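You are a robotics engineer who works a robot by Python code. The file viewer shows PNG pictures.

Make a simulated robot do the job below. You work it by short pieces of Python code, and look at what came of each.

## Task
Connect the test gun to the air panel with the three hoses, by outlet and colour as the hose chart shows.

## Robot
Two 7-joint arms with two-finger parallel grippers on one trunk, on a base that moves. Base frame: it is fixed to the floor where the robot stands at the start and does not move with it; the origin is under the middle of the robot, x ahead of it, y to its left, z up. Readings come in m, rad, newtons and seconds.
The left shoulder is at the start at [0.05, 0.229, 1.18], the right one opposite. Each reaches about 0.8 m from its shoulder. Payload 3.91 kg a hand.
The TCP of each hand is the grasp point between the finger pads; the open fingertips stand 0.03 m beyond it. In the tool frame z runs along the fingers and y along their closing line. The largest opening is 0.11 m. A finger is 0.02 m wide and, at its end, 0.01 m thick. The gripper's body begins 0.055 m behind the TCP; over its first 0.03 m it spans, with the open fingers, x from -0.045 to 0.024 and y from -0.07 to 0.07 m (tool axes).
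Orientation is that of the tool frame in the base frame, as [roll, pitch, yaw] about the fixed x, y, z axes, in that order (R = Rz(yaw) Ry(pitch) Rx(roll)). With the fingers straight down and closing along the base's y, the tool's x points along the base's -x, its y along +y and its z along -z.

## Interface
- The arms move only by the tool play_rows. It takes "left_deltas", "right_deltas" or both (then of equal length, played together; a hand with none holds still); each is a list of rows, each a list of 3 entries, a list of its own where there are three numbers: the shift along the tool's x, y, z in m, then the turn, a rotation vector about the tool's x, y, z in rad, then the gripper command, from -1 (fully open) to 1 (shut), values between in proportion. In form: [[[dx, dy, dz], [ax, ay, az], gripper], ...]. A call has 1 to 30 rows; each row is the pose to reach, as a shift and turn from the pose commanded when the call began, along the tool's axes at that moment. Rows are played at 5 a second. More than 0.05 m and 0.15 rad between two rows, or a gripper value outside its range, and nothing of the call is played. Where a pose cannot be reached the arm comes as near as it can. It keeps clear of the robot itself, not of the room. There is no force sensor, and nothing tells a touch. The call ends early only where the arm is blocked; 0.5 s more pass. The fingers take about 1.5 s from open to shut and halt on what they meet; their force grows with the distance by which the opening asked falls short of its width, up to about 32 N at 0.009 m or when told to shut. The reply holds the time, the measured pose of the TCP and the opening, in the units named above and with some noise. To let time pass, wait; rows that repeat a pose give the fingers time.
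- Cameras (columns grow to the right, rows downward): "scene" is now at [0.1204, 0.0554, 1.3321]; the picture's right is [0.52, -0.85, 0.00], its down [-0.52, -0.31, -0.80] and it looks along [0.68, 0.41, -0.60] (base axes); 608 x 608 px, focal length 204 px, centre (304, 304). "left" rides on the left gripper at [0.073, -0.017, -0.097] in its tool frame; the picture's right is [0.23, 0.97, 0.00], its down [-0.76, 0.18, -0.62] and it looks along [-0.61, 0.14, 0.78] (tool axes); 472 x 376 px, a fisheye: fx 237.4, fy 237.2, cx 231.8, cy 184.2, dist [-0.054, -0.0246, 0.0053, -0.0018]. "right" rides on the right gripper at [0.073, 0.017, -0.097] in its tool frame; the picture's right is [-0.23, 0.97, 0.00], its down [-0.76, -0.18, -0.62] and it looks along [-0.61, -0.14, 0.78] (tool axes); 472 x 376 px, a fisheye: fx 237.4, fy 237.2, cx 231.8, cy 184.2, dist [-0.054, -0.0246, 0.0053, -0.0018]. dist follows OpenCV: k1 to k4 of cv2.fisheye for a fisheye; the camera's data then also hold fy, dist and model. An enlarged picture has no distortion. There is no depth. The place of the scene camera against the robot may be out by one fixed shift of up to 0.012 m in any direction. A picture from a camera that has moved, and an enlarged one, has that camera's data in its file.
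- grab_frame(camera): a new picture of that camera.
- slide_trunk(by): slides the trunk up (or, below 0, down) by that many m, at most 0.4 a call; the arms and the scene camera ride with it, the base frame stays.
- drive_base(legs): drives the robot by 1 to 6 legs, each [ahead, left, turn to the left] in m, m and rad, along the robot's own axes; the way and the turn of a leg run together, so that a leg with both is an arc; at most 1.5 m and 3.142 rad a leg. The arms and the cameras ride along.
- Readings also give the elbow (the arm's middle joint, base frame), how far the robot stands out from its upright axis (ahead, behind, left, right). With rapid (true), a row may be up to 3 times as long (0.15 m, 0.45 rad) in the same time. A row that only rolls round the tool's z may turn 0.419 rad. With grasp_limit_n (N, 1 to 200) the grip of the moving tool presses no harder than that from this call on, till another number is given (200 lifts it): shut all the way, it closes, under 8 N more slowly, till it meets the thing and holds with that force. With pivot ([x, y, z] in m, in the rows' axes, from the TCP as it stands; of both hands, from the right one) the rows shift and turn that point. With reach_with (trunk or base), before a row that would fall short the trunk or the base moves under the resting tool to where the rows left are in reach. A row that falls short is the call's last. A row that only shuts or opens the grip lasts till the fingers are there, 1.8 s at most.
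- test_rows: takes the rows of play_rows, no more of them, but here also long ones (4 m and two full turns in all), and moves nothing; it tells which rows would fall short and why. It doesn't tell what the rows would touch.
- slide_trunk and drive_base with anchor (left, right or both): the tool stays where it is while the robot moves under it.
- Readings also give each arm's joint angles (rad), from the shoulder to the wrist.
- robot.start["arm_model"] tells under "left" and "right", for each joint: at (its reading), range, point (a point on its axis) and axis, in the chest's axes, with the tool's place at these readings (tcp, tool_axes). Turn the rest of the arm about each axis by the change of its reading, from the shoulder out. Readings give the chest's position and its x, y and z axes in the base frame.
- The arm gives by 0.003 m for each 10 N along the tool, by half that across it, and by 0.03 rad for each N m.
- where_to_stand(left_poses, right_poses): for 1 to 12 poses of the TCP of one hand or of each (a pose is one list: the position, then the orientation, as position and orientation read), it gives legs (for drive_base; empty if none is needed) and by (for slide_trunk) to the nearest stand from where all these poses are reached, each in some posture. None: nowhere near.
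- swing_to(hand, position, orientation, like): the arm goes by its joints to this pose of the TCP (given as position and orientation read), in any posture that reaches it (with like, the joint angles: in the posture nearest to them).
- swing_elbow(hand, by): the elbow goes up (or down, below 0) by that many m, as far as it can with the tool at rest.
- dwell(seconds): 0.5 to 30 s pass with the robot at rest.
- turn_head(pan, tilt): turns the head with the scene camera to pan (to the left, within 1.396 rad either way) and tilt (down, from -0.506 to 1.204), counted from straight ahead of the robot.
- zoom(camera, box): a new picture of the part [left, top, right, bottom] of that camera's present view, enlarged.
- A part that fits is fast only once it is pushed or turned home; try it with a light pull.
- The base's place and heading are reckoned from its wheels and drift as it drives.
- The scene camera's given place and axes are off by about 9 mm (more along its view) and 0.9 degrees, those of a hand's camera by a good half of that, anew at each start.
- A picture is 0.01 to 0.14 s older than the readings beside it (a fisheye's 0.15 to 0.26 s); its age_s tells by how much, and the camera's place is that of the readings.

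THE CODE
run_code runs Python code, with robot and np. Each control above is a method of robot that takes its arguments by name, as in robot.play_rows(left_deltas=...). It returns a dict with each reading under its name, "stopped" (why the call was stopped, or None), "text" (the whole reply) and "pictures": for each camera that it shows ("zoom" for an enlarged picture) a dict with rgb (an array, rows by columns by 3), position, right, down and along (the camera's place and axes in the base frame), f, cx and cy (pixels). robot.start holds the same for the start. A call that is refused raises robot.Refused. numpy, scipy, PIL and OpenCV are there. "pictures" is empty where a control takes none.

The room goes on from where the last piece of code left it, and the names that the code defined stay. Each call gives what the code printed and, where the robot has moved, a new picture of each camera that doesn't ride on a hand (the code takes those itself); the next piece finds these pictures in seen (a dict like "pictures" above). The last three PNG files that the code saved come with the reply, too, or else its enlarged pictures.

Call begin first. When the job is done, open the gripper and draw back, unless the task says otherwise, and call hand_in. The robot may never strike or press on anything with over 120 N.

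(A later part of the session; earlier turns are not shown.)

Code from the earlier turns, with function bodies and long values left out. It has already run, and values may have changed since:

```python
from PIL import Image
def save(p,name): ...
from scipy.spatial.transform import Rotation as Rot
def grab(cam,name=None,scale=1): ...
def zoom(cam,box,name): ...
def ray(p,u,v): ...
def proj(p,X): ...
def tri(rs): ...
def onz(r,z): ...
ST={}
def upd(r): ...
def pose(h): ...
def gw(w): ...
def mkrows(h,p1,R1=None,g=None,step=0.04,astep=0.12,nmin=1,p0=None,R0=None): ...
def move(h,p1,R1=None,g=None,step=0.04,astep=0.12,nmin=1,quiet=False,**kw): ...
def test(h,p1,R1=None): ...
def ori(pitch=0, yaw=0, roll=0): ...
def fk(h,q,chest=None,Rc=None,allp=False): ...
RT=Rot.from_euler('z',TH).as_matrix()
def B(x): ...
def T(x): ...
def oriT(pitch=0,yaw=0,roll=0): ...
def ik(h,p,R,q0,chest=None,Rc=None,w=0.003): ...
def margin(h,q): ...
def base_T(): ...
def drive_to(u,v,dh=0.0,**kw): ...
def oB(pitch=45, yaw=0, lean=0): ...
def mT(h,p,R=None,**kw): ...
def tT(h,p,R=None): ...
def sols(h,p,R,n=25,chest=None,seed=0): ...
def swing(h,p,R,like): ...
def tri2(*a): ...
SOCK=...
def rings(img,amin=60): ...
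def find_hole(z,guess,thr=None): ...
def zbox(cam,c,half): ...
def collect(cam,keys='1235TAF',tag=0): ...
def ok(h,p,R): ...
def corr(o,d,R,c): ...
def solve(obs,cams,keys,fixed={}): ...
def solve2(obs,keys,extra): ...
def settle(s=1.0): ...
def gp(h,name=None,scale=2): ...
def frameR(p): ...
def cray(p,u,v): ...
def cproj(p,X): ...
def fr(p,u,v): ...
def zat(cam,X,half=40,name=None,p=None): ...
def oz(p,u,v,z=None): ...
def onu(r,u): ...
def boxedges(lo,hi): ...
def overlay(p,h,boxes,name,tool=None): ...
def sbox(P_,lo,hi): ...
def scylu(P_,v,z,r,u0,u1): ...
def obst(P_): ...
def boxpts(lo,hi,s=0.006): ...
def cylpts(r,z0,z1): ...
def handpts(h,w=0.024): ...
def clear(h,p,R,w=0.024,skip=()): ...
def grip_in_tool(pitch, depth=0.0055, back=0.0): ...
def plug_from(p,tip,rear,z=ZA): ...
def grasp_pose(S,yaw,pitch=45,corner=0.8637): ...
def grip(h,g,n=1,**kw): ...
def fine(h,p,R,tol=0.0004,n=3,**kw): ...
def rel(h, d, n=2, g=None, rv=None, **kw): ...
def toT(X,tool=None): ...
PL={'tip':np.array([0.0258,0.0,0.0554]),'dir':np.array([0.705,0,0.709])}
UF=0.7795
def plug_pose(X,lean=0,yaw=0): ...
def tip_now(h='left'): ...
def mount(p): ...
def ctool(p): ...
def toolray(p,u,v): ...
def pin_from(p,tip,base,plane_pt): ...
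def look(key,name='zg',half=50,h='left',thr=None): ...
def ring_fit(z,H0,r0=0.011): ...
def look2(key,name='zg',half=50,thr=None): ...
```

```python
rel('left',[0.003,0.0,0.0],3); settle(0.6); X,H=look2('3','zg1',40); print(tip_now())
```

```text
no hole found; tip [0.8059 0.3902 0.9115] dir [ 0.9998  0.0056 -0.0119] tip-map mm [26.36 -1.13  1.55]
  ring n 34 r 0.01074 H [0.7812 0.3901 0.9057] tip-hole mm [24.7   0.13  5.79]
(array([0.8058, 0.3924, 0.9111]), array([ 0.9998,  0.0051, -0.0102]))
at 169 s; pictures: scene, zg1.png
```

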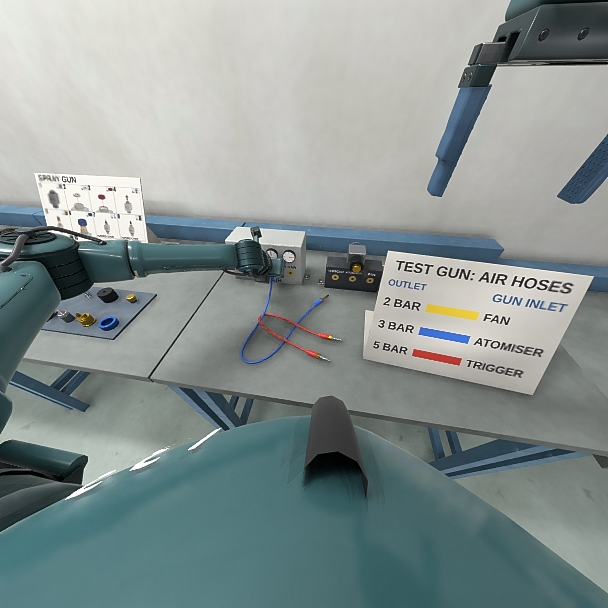

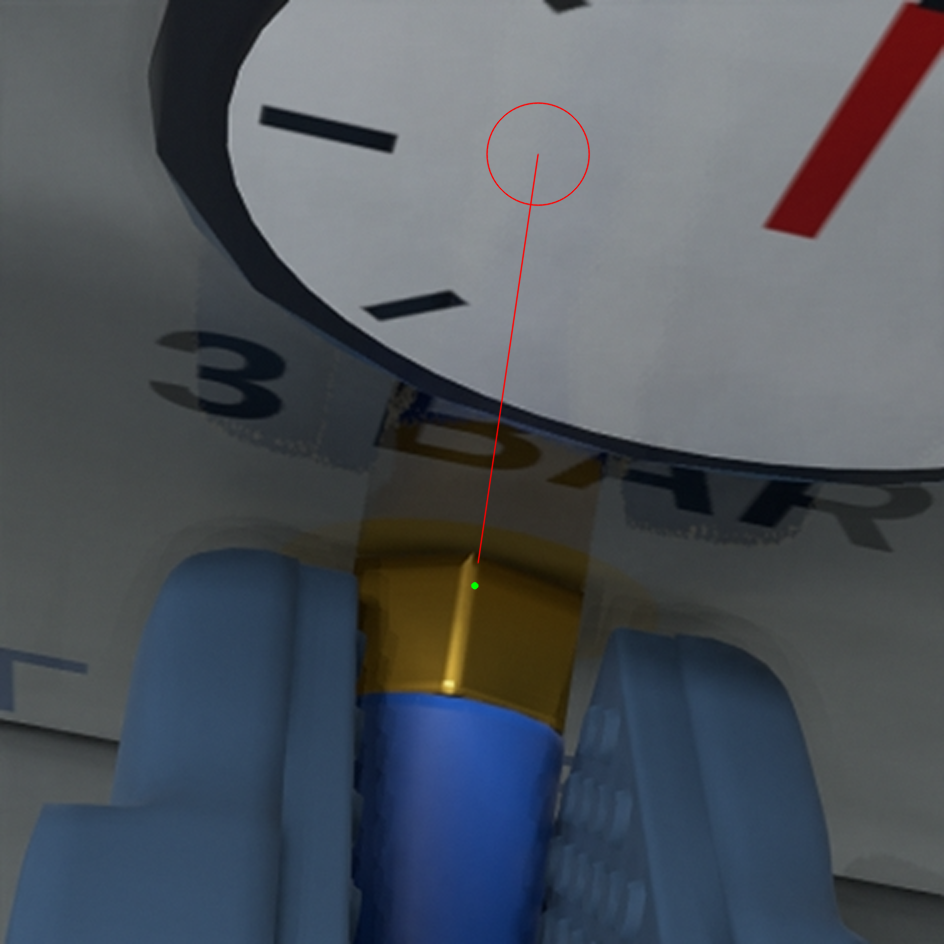

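```python
rel('left',[-0.0085,0.0,0.0005],4); settle(0.6); print(tip_now())
rel('left',[-0.002,0.0,0.0],2); settle(0.6); X,H=look2('3','zg1',40); print(tip_now())
rel('left',[0.002,0.0,0.0],2); grip('left',gw(0.028)); settle(0.6); X,H=look2('3','zg2',40); print(tip_now())
```

```text
(array([0.8057, 0.3923, 0.9111]), array([ 0.9998,  0.0036, -0.0042]))
no hole found; tip [0.8055 0.3923 0.9114] dir [0.9998 0.005  0.0005] tip-map mm [26.04  0.96  1.48]
  ring n 40 r 0.01075 H [0.7811 0.3915 0.9049] tip-hole mm [24.39  0.82  6.5 ]
(array([0.8057, 0.3925, 0.9112]), array([0.9998, 0.0051, 0.0008]))
left width 0.0275
no hole found; tip [0.8049 0.3928 0.91  ] dir [0.9998 0.0063 0.0007] tip-map mm [25.4   1.43  0.07]
no ring
(array([0.8056, 0.3921, 0.9094]), array([0.9998, 0.0051, 0.0008]))
at 178 s; pictures: scene, zg1.png, zg2.png
```

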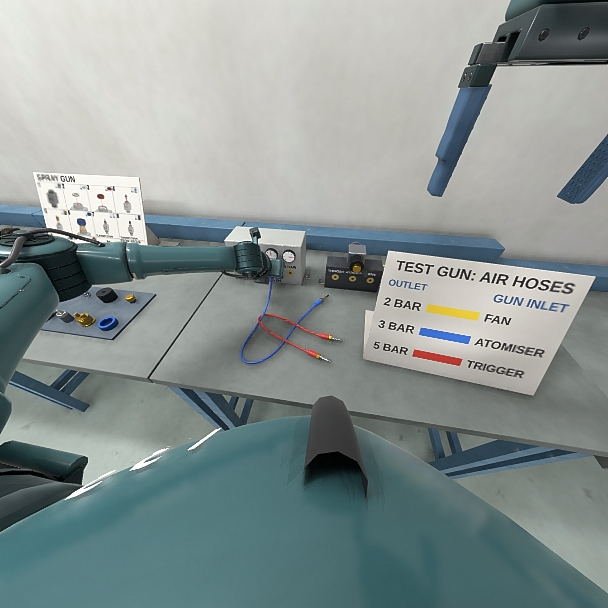

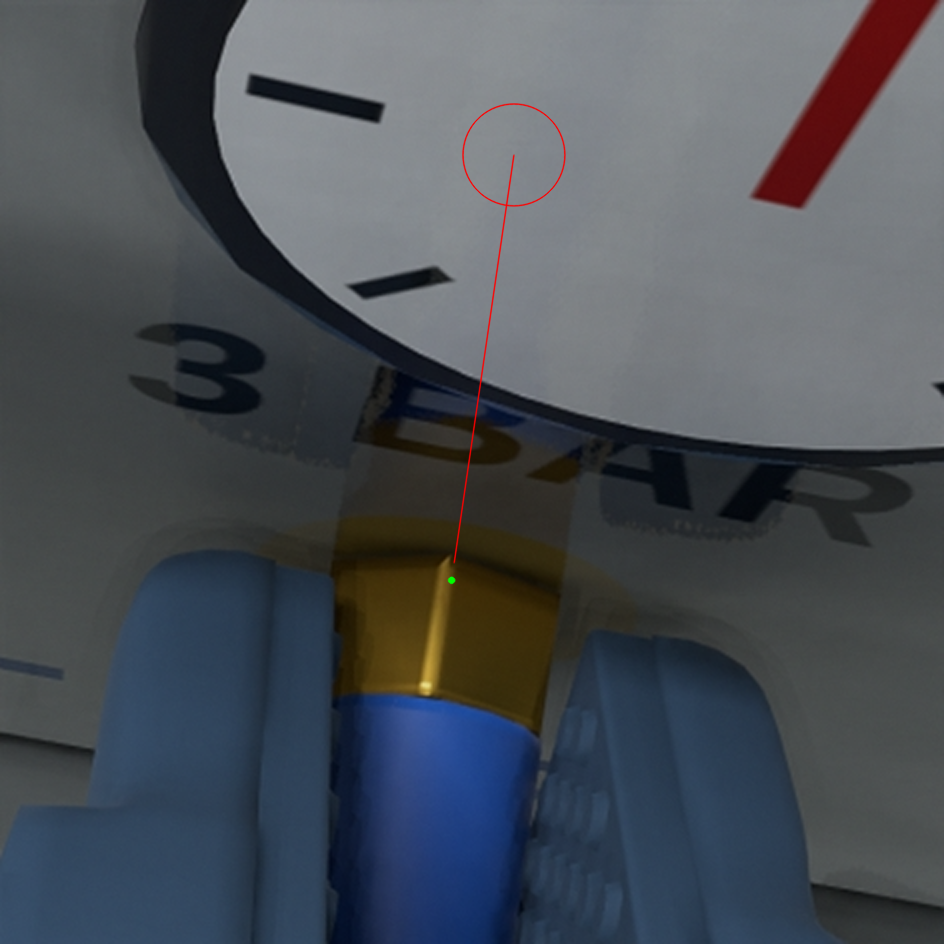

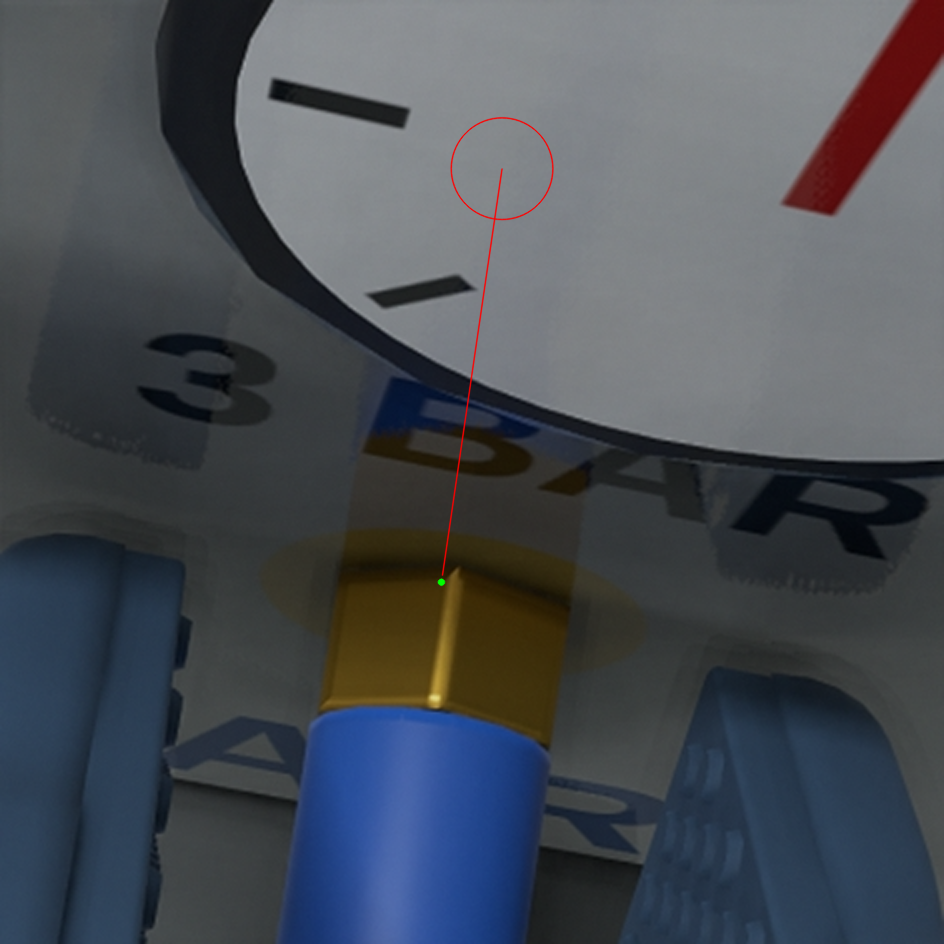

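```python
rel('left',[-0.02,0,0.035],4)
mT('left',[0.64,0.38,1.02],oB(45,-20))
mT('left',[0.57,0.29,0.99],oB(45,-70)); settle()
lv=gp('left','lv'); zs=zat('scene',[0.62,0.30,0.88],75,'zs')
```

```text
left T [0.6385 0.3801 1.0195] err [-0.0015  0.0001 -0.0005] aerr 0.003 w 0.0275 elbowT [0.36   0.6856 1.1886] q [1.669, 1.011, -1.756, 2.114, -2.222, 0.932, 1.002]
left T [0.5719 0.29   0.9875] err [ 0.0019 -0.     -0.0025] aerr 0.005 w 0.0275 elbowT [0.3751 0.6701 1.1794] q [1.627, 0.944, -1.81, 2.047, -1.48, 0.611, -0.208]
at 183 s; pictures: scene, lv.png, zs.png
```

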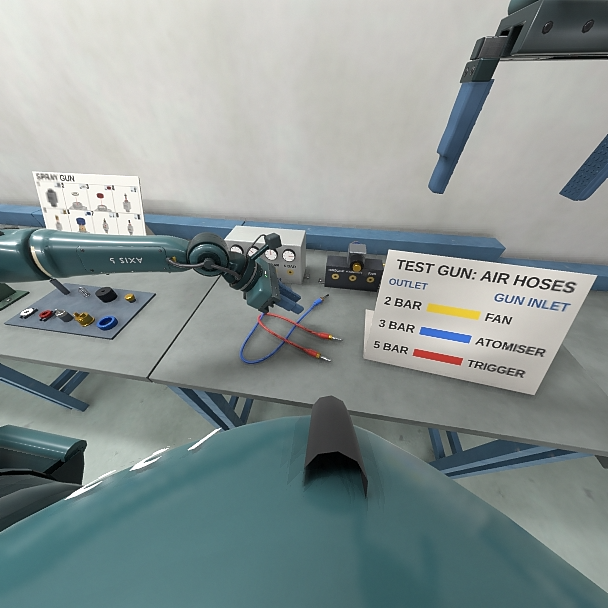

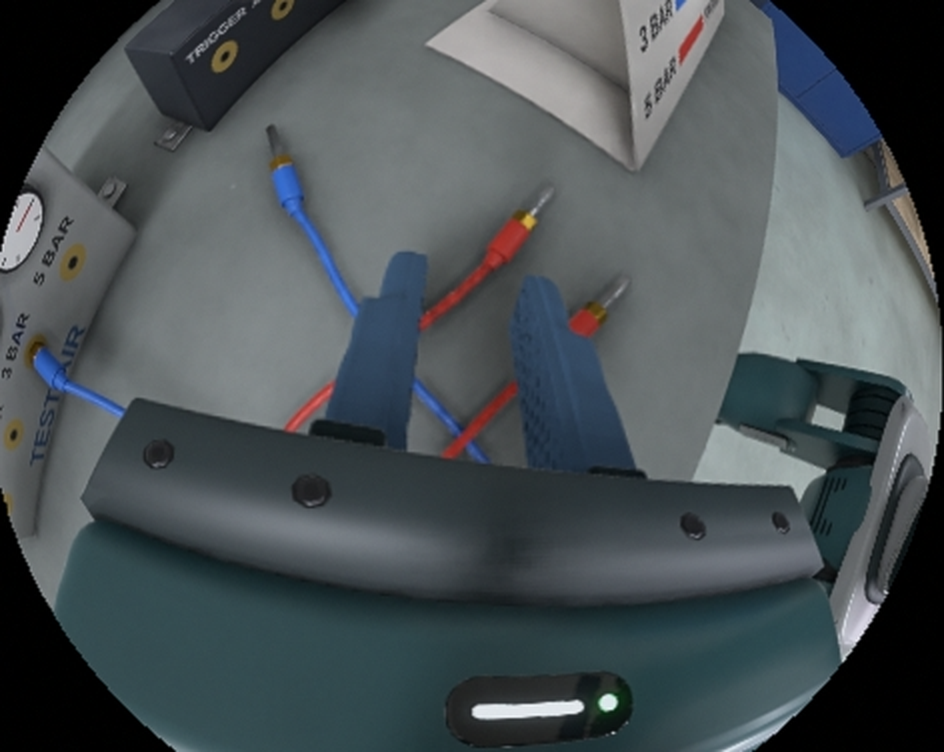

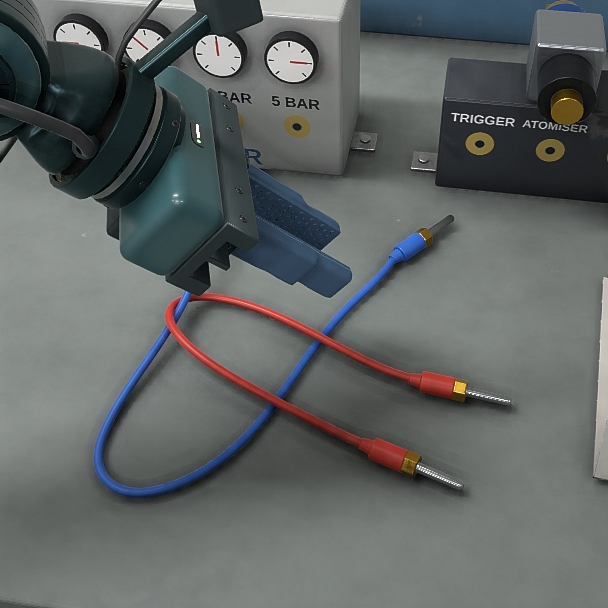

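```python
ZA=0.8685; ZT=0.861
def grasp_pose(S,yaw,pitch=45,corner=0.8625):
    R=oB(pitch,yaw,0); g,fw=grip_in_tool(pitch,ZA-corner); return np.array([S[0],S[1],ZA])-RT.T@R@g,R
def plug_from(p,tip,rear,z=None):
    z=ZA if z is None else z
    a=onz(cray(p,*tip),z); b=onz(cray(p,*rear),z); d=(a-b); L=np.linalg.norm(d); d/=L
    yaw=np.degrees(np.arctan2(d[1],d[0])); S=a-d*0.0485
    print('tip',a,'rear',b,'len %.4f'%L,'yaw %.1f'%yaw,'S',S); return S,yaw
def hover(S,yaw,pitch=45,w=0.03):
    pg,Rg=grasp_pose(S,yaw,pitch); print(pg,clear('left',pg,Rg,w)[:3])
    if not ok('left',pg+[0,0,0.08],Rg): return None
    mT('left',pg+[0,0,0.08],Rg,g=gw(w),quiet=True)
    mT('left',pg+[0,0,0.03],Rg,step=0.02); settle()
    d=np.array([np.cos(np.radians(yaw)),np.sin(np.radians(yaw)),0])
    z=zat('left',S+d*0.015,60,'zg'); return z
S,yaw=plug_from(zs,(511,403),(423,383))
zg=hover(S,yaw)
```

```text
tip [0.5671 0.1546 0.8685] rear [0.5739 0.2119 0.8685] len 0.0577 yaw -96.8 S [0.5728 0.2027 0.8685]
[0.5745 0.2168 0.8908] [(0.0015, 'fing', 'table'), (0.0517, 'body', 'table'), (0.0906, 'fing', 'chart')]
left T [0.5723 0.2158 0.9207] err [-0.0022 -0.001  -0.0001] aerr 0.006 w 0.0296 elbowT [0.4368 0.5973 1.1235] q [1.382, 0.635, -1.7, 1.691, -1.134, 0.764, -0.925]
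at 187 s; pictures: scene, zg.png
```

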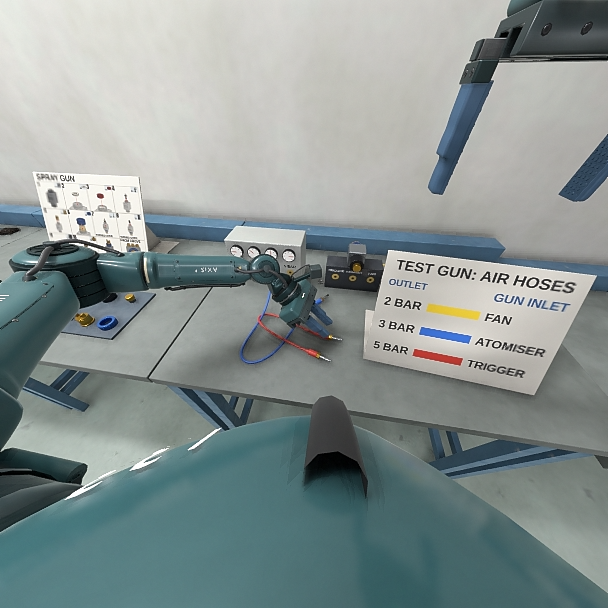

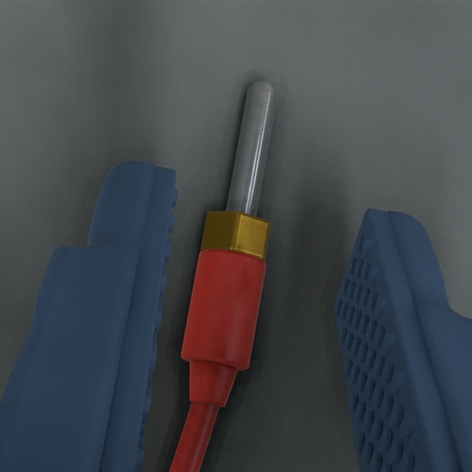

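```python
def avg_pose(h='left'):
    t,R=ctool(gp(h)); t2,R2=pose(h)
    return (t+t2)/2,R@Rot.from_rotvec(Rot.from_matrix(R.T@R2).as_rotvec()/2).as_matrix()
def goto(h,p,R,n=6,p0=None):
    t,R0=p0 or avg_pose(h); rows=mkrows(h,B(p),R,None,0.02,0.06,n,t,R0)
    r=upd(robot.play_rows(**{h+'_deltas':rows})); settle(0.5); t,R0=avg_pose(h); print('goto err mm',((T(t)-p)*1000).round(2),'aerr %.4f'%np.linalg.norm(Rot.from_matrix(R0.T@R).as_rotvec())); return T(t)-p
def pick(z,tip,rear,pitch=45,lift=0.04,back=0.0):
    S,yaw=plug_from(z,tip,rear); d=np.array([np.cos(np.radians(yaw)),np.sin(np.radians(yaw)),0]); S=S-d*back
    pg,Rg=grasp_pose(S,yaw,pitch)
    t,R0=avg_pose(); tc,_=ctool(z); p0=(np.r_[tc[:2],t[2]],R0)
    goto('left',pg+[0,0,0.006],Rg,6,p0)
    t,R0=avg_pose(); rel('left',[0,0,pg[2]-T(t)[2]],4); settle(0.5); t,R0=avg_pose(); print('at grasp err mm',((T(t)-pg)*1000).round(2))
    if T(t)[2]-pg[2]>0.001: rel('left',[0,0,pg[2]-T(t)[2]],2); settle(0.5)
    grip('left',1.0); settle(0.5); PL['tool0']=avg_pose()
    zat('left',S+d*0.015,60,'zg0')
    rel('left',[0,0,lift],8); settle(); print('width',ST['left_gripper_width'])
    zg=zat('left',S+d*0.015+[0,0,lift],60,'zg'); zs=zat('scene',S+d*0.02+[0,0,lift],35,'zs')
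    a=np.radians(pitch); PL['dir']=np.array([np.cos(a),0,np.sin(a)]); return zg,zs
zg,zs=pick(zg,(262,81),(215,361))
```

```text
tip [0.5669 0.151  0.8685] rear [0.5746 0.2102 0.8685] len 0.0598 yaw -97.4 S [0.5732 0.199  0.8685]
goto err mm [ 0.8   1.29 -0.03] aerr 0.0036
at grasp err mm [ 0.99  0.91 -0.2 ]
left width 0.0127
width 0.0126
at 198 s; pictures: scene, zg0.png, zg.png, zs.png
```

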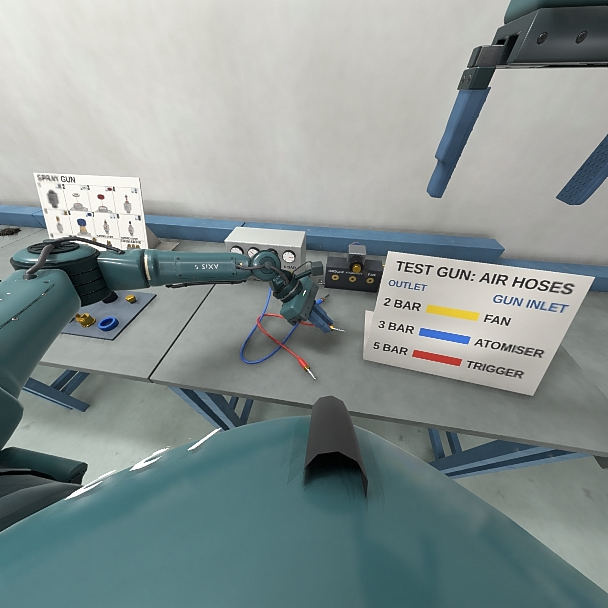

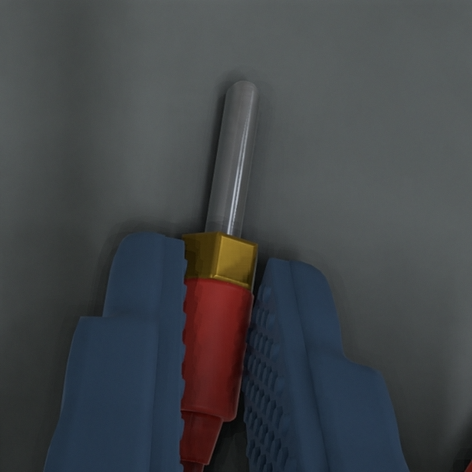

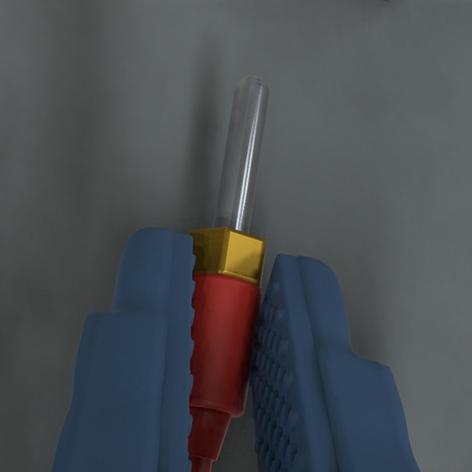

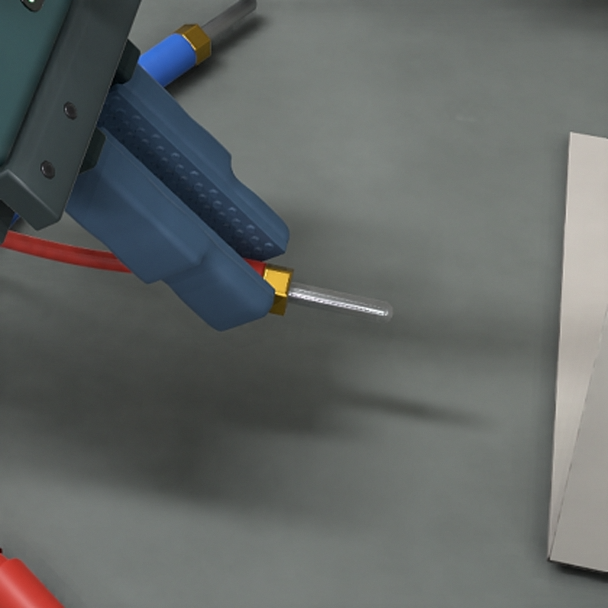

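```python
def set_pin(z,tip,base,pitch=45,dz=0.0):
    g,fw=grip_in_tool(pitch,0.006+dz); PL['dir']=fw.copy(); a,b=pin_from(z,tip,base,g); PL['tip']=a
    d=(a-b)/np.linalg.norm(a-b); print('pin dir',d,'finger corner behind tip centre',(a-np.array([0.01,0,0.03]))@fw)
set_pin(zg,(251,93),(235,229),45,0.0002)
t,R=ctool(zg)
for a,b in [((251,93),(384,310)),((235,229),(291,293))]:
    X,e=tri([cray(zg,*a),cray(zs,*b)]); print(X,e,R.T@(B(X)-t))
p0,R0=plug_pose([0.66,0.20,0.925],0,-60);p1,R1=plug_pose([0.735,0.28,0.92],0,-25); p2,R2=plug_pose(SOCK['5']+[-0.018,0,0])
for p,R in((p0,R0),(p1,R1),(p2,R2)): print(clear('left',p,R)[:3])
if ok('left',p0,R0):
    mT('left',p0,R0,step=0.01,astep=0.05); mT('left',p1,R1,step=0.01,astep=0.05); mT('left',p2,R2,step=0.01,astep=0.05); settle(); X,H=look2('5')
```

```text
[array([ 0.0269, -0.0008,  0.0581]), array([ 0.0091, -0.0001,  0.0403])]
pin dir [ 0.7068 -0.0277  0.7068] finger corner behind tip centre 0.03183312928174413
[0.5686 0.1565 0.9122] [0.0009, 0.0009] [ 0.0271 -0.0008  0.0545]
[0.571  0.182  0.9122] [0.0018, 0.0018] [0.009  0.0002 0.0364]
[(0.0578, 'fing', 'table'), (0.0996, 'body', 'panel'), (0.108, 'body', 'table')]
[(0.0528, 'fing', 'table'), (0.0568, 'fing', 'panel'), (0.081, 'body', 'panel')]
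[(0.043, 'fing', 'table'), (0.0498, 'fing', 'panel'), (0.0851, 'cam', 'panel')]
left T [0.6309 0.2522 0.9474] err [0.0017 0.0005 0.0003] aerr 0.011 w 0.0126 elbowT [0.4232 0.6176 1.1807] q [1.616, 0.709, -1.934, 1.838, -1.742, 0.452, 0.161]
left T [0.6797 0.3047 0.9418] err [-0.0004  0.0001 -0.0003] aerr 0.003 w 0.0126 elbowT [0.4272 0.6203 1.1469] q [1.47, 0.717, -1.768, 1.85, -2.405, 0.826, 1.065]
left T [0.7022 0.3375 0.9331] err [0.0009 0.002  0.0009] aerr 0.004 w 0.0126 elbowT [0.4362 0.6025 1.1327] q [1.419, 0.635, -1.724, 1.782, -2.546, 1.147, 1.44]
hole [0.7795 0.337  0.9083] map [0.7795 0.3364 0.9102] tip [0.7612 0.3382 0.9114] dir [1.     0.0041 0.0021] tip-hole mm [-18.34   1.23   3.05]
  ring n 90 r 0.01125 H [0.7783 0.3372 0.9106] tip-hole mm [-17.09   1.02   0.82]
at 208 s; pictures: scene, zg.png
```

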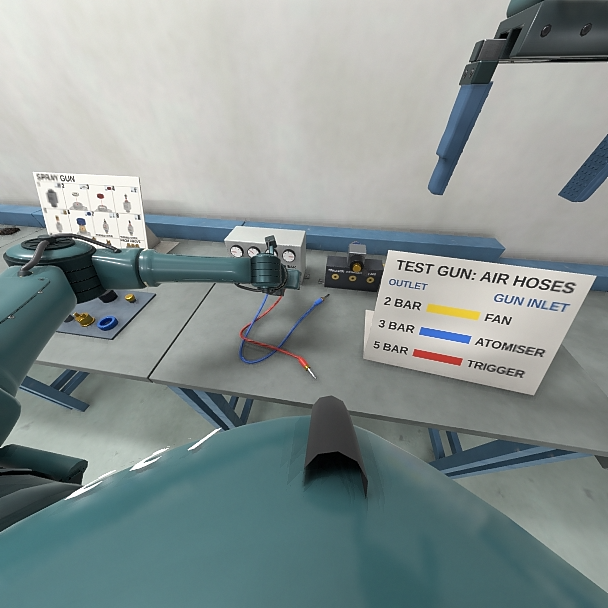

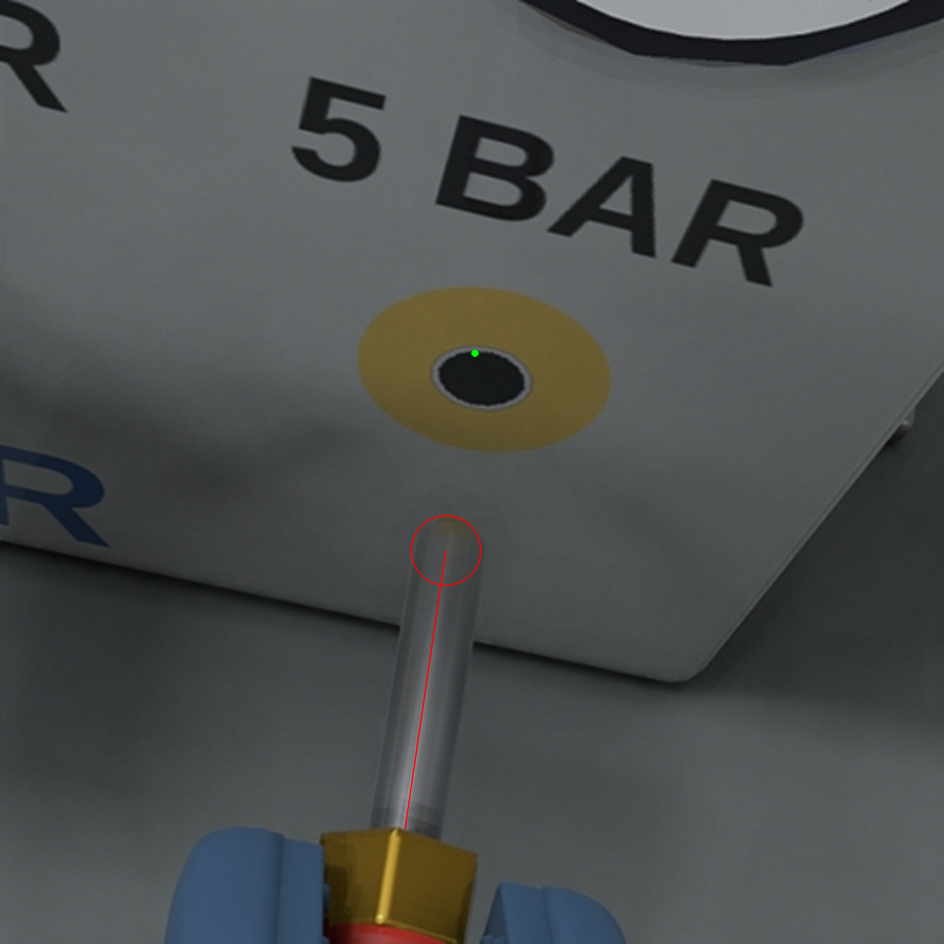

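```python
def pin_side(zs,tool,corner_uv,corner_tool,uvs,y=0.0):
    t,R=tool; o,d=cray(zs,*corner_uv); Cn=T(t+R@np.array(corner_tool)); v=Cn-o; sh=v-d*(v@d); print('shift',sh*1000)
    out=[]
    for uv in uvs:
        o,d=cray(zs,*uv); o=R.T@(B(o+sh)-t); d=R.T@B(d); X=o+d*(y-o[1])/d[1]; out.append(X); print(X,'n',X@np.array([PL['dir'][2],0,-PL['dir'][0]]))
    return out
pin_side(zs,(t,R),(286,254),(0.0103,-0.0075,0.030),[(384,310),(291,293)],-0.0004)
print(PL['tip']@np.array([PL['dir'][2],0,-PL['dir'][0]]))
im=np.ascontiguousarray(np.asarray(zs['rgb']).astype(np.uint8))[180:360,180:420]
Image.fromarray(im).resize((960,720),Image.BICUBIC).save('crop.png')
```

```text
shift [15.3151 35.7063 10.5729]
[ 0.0248 -0.0004 -0.1981] n 0.15761602156522805
[-0.0114 -0.0004  0.1186] n -0.0918707528344667
-0.022084271247461908
at 208 s; pictures: crop.png
```

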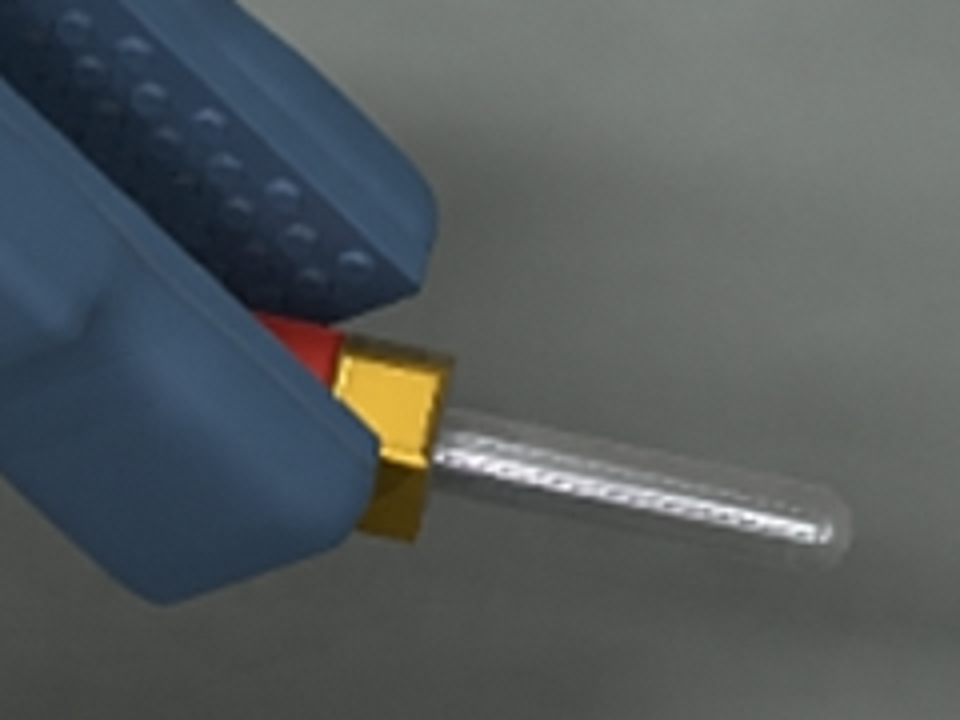

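```python
o=pin_side(zs,ctool(zg),(279.4,270.8),(0.0100,0.0,0.030),[(381.6,310.9),(288.9,291.6)],-0.0005)
```

```text
shift [-1.0817 -2.0106 -0.8002]
[ 0.0256 -0.0005  0.0573] n -0.02238700244504476
[ 0.0062 -0.0005  0.0389] n -0.023172676674062018
at 208 s; pictures: none, as the robot has not moved
```

```python
rel('left',[0.011,-0.001,-0.0006],4); settle(0.7); X,H=look2('5','zg1')
e=X-H
if abs(e[1])<0.0015 and abs(e[2])<0.0015:
    rel('left',[0,-e[1],-e[2]*0.7],2); rel('left',[0.011,0,0],6); settle(0.7); X,H=look2('5','zg2')
```

```text
hole [0.7795 0.3368 0.9095] map [0.7795 0.3364 0.9102] tip [0.7728 0.3363 0.9105] dir [1.     0.0019 0.0037] tip-hole mm [-6.74 -0.52  1.01]
  ring n 84 r 0.01113 H [0.7793 0.3368 0.9103] tip-hole mm [-6.54 -0.52  0.21]
hole [0.7795 0.3383 0.9099] map [0.7795 0.3364 0.9102] tip [0.7828 0.3385 0.9107] dir [1.     0.0035 0.0023] tip-hole mm [3.28 0.21 0.8 ]
  ring n 83 r 0.01118 H [0.779  0.3383 0.911 ] tip-hole mm [ 3.81  0.22 -0.33]
at 212 s; pictures: scene, zg1.png, zg2.png
```

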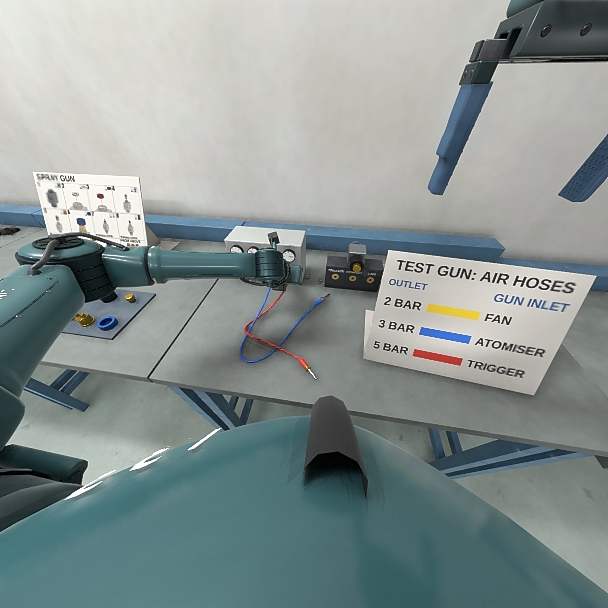

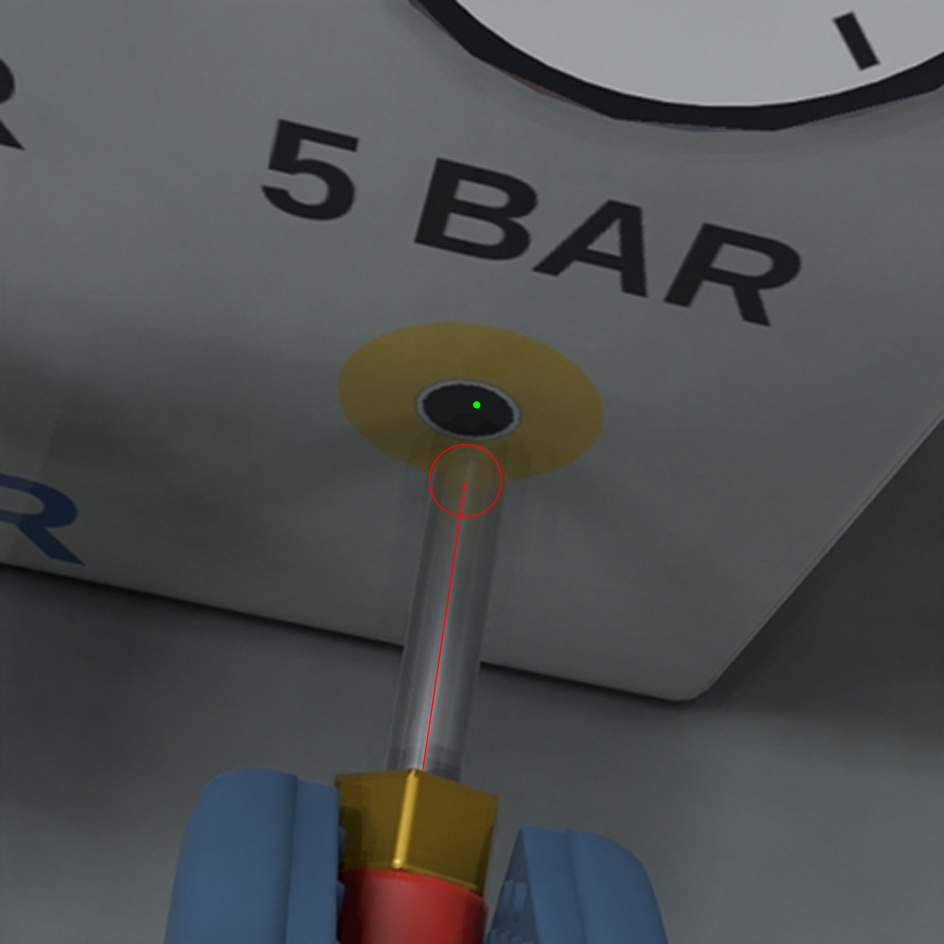

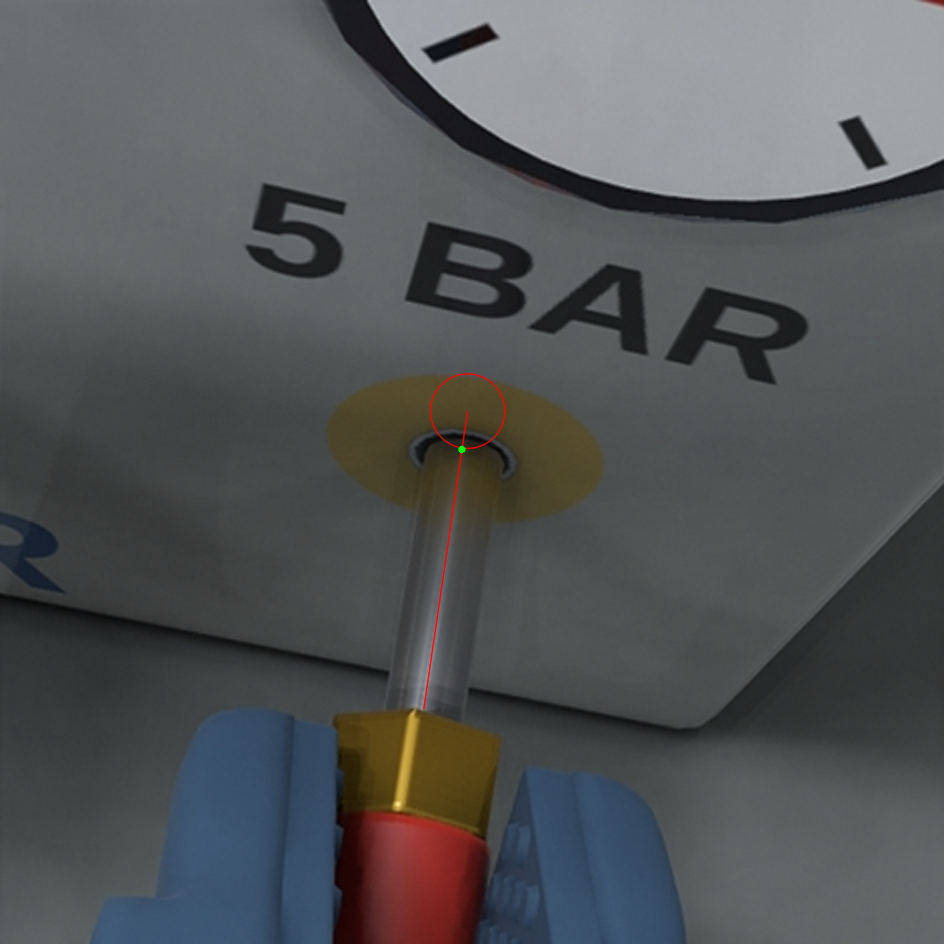

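```python
def depth(key):
    t,R=avg_pose(); X=T(t+R@PL['tip']); print('depth mm %.1f'%((X[0]-UF)*1000),'lat',((X-SOCK[key])[1:]*1000).round(1),'dir',T(R@PL['dir']),'w',ST['left_gripper_width']); return X[0]-UF
rel('left',[0.010,0,0],6); settle(0.5); depth('5')
rel('left',[0.010,0,-0.0005],6); settle(0.5); depth('5'); look2('5','zg1',40)
rel('left',[0.006,0,-0.0003],4); settle(0.5); depth('5')
rel('left',[0.003,0,0],3); settle(0.5); depth('5'); look2('5','zg2',40)
rel('left',[0.003,0,0],3); settle(0.5); depth('5'); look2('5','zg3',40)
```

```text
depth mm 10.6 lat [1.  0.1] dir [1.     0.0065 0.0017] w 0.0126
depth mm 16.7 lat [0.6 0.4] dir [ 0.9999  0.006  -0.0087] w 0.0126
no hole found; tip [0.7953 0.3369 0.9111] dir [ 0.9999  0.0074 -0.009 ] tip-map mm [15.83  0.53  0.99]
  ring n 79 r 0.01133 H [0.7783 0.3367 0.9114] tip-hole mm [17.06  0.2  -0.26]
depth mm 23.9 lat [0.2 0.2] dir [ 1.      0.0034 -0.0077] w 0.0126
depth mm 25.6 lat [0.1 0.4] dir [ 1.      0.0044 -0.0077] w 0.0126
no hole found; tip [0.8051 0.3358 0.911 ] dir [ 1.      0.0056 -0.0081] tip-map mm [25.63 -0.53  0.8 ]
  ring n 39 r 0.01094 H [0.7803 0.335  0.9073] tip-hole mm [24.88  0.8   3.71]
depth mm 27.2 lat [ 0.6 -0.7] dir [ 0.9999  0.0068 -0.0115] w 0.0126
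no hole found; tip [0.8067 0.3365 0.9105] dir [ 0.9999  0.0073 -0.0108] tip-map mm [27.19  0.14  0.3 ]
  ring n 38 r 0.01043 H [0.7827 0.3355 0.9015] tip-hole mm [24.04  1.04  8.92]
at 222 s; pictures: scene, zg1.png, zg2.png, zg3.png
```

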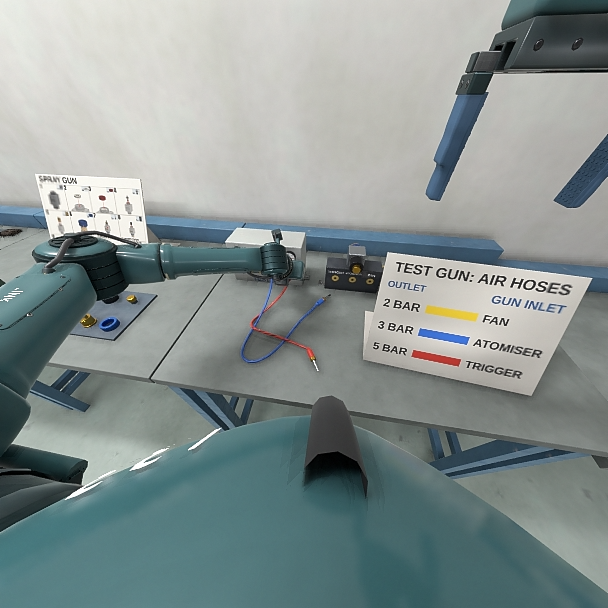

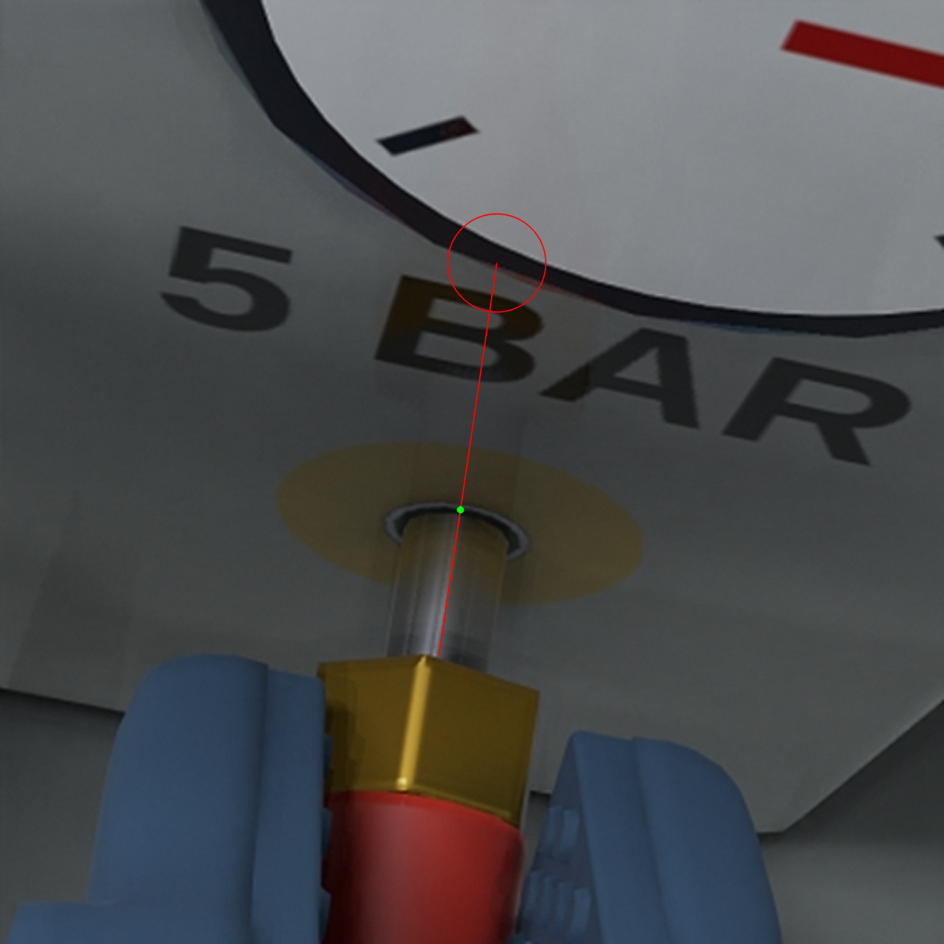

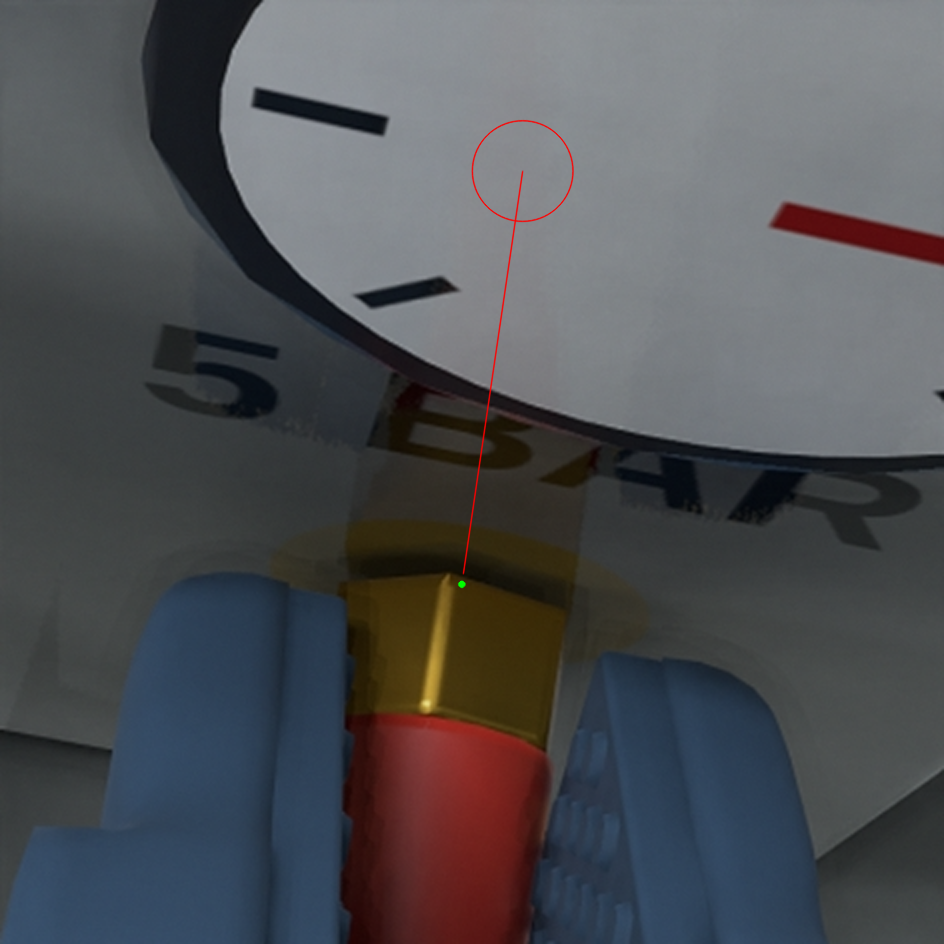

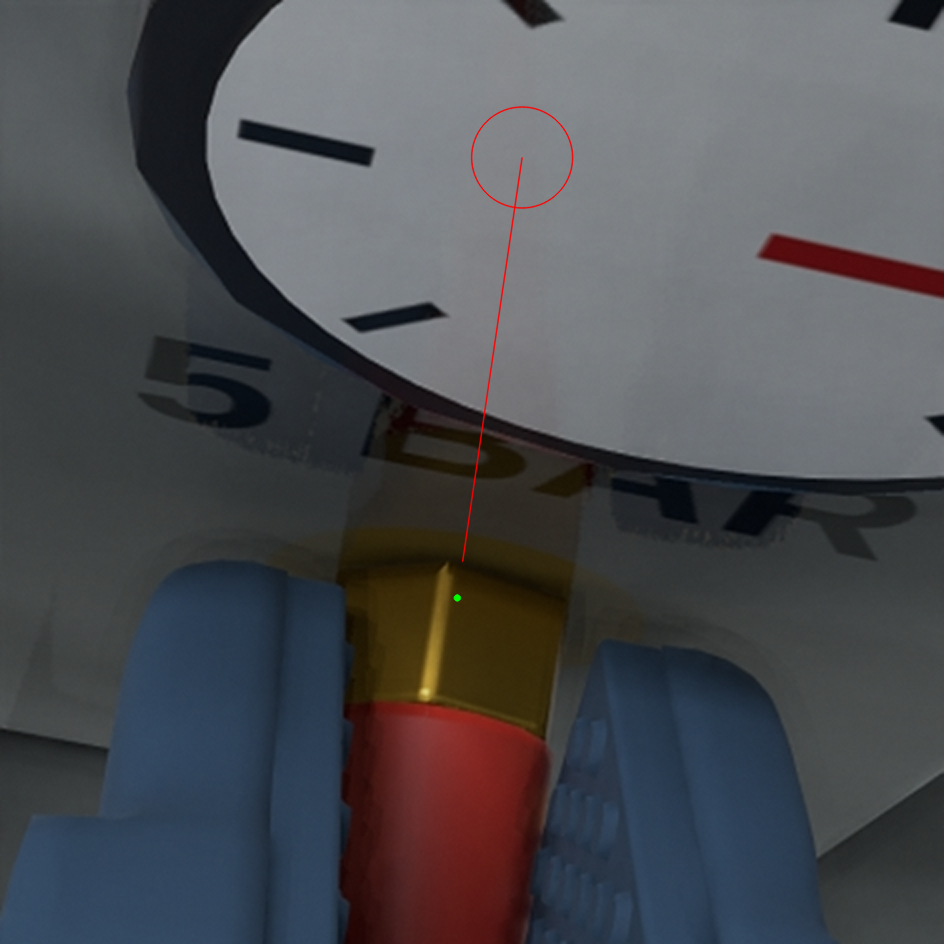

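```python
rel('left',[0.0015,0,0],2); settle(0.5); depth('5')
rel('left',[-0.0095,0,0.0006],4); settle(0.5); depth('5')
rel('left',[-0.002,0,0],2); settle(0.5); depth('5')
rel('left',[0.0015,0,0],2); grip('left',gw(0.028)); settle(0.5); depth('5'); look2('5','zg1',40)
rel('left',[-0.02,0,0.035],4)
mT('left',[0.62,0.38,1.04],oB(45,-30)); settle()
zs=zat('scene',[0.60,0.29,0.88],75,'zs')
```

```text
depth mm 27.4 lat [ 1.  -0.6] dir [ 0.9998  0.0074 -0.0166] w 0.0126
depth mm 27.2 lat [ 1.4 -1. ] dir [ 1.      0.0051 -0.0026] w 0.0126
depth mm 27.0 lat [ 0.6 -0.5] dir [1.     0.0014 0.0032] w 0.0126
left width 0.0273
depth mm 26.2 lat [ 0.9 -0.3] dir [1.     0.003  0.0034] w 0.0273
no hole found; tip [0.806  0.3366 0.9101] dir [1.     0.0032 0.0041] tip-map mm [26.48  0.29 -0.01]
  ring n 35 r 0.01005 H [0.7849 0.3348 0.8957] tip-hole mm [21.06  1.89 14.43]
left T [0.6199 0.3803 1.0401] err [-0.0001  0.0003  0.0001] aerr 0.006 w 0.0273 elbowT [0.3381 0.6964 1.1907] q [1.674, 1.096, -1.698, 2.15, -2.037, 0.862, 0.716]
at 232 s; pictures: scene, zg1.png, zs.png
```

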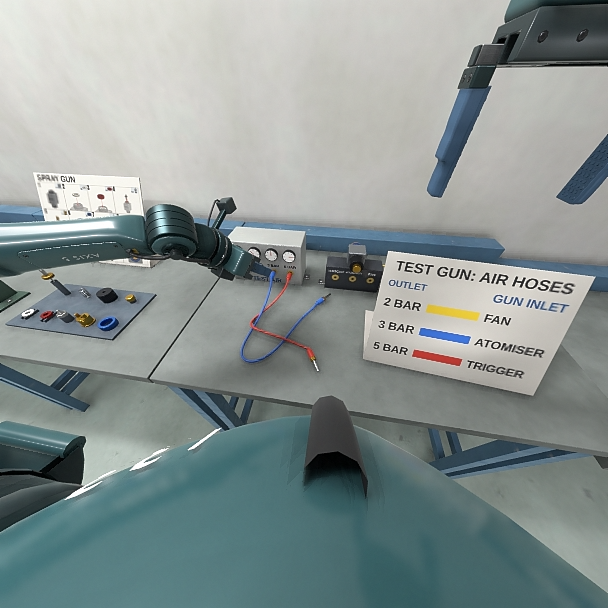

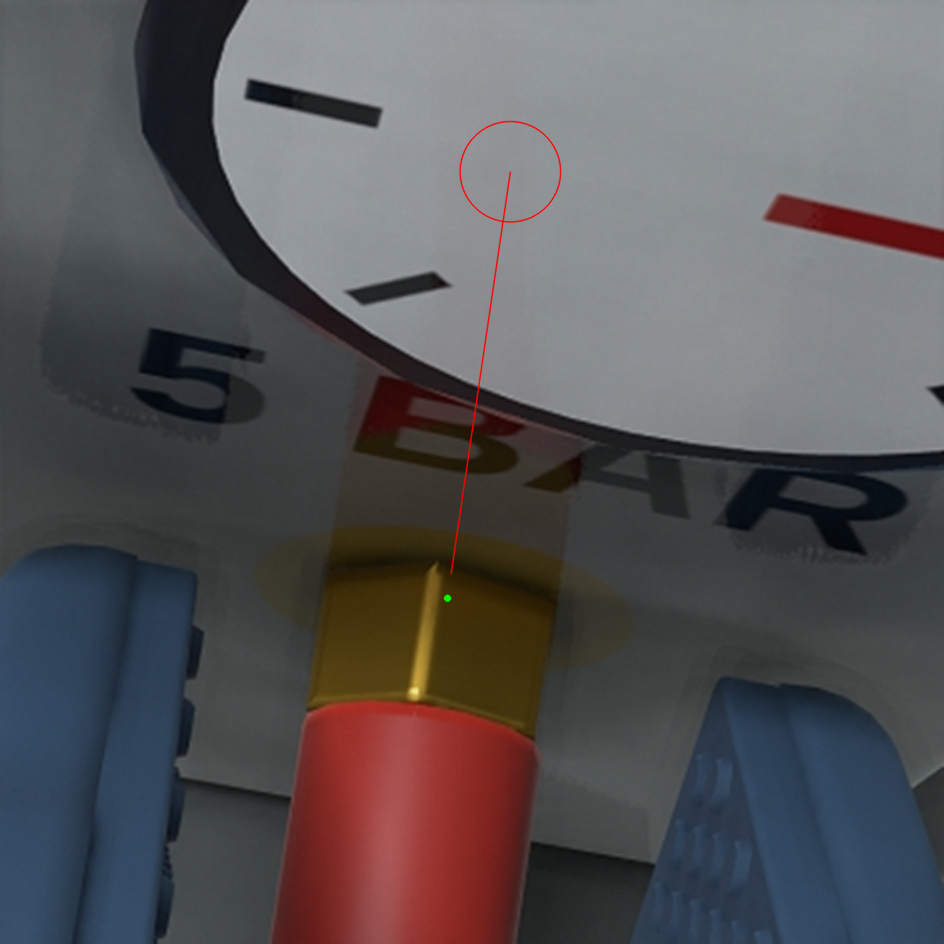

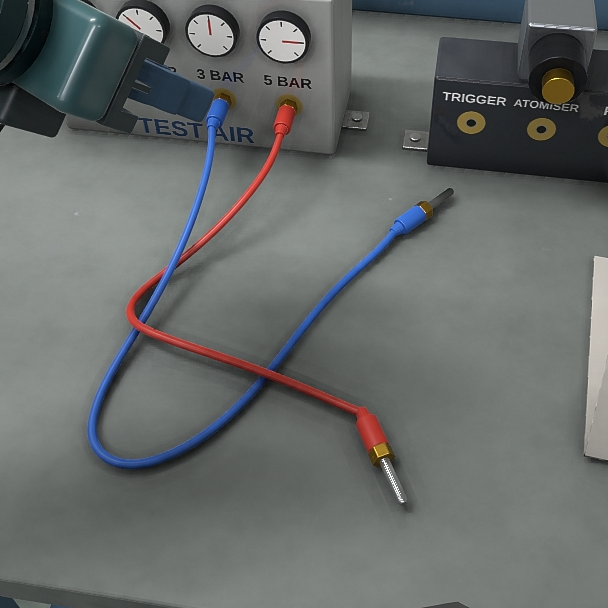

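```python
zs5=zs
t,R=pose('left')
za_=zat('scene',T(t-0.11*R[:,2]),60,'zh')
GB=[([-0.022,-0.056,-0.076],[0.024,0.056,-0.055]),([-0.028,-0.05,-0.118],[0.028,0.05,-0.076]),([-0.046,-0.022,-0.122],[-0.028,0.022,-0.08]),([0.062,-0.035,-0.128],[0.102,0.001,-0.088])]
overlay(za_,'left',GB,'ov.png')
# the right hand seen from its side
t,R=pose('right'); zr=gp('left','lv')
```

```text
at 232 s; pictures: zh.png, ov.png, lv.png
```

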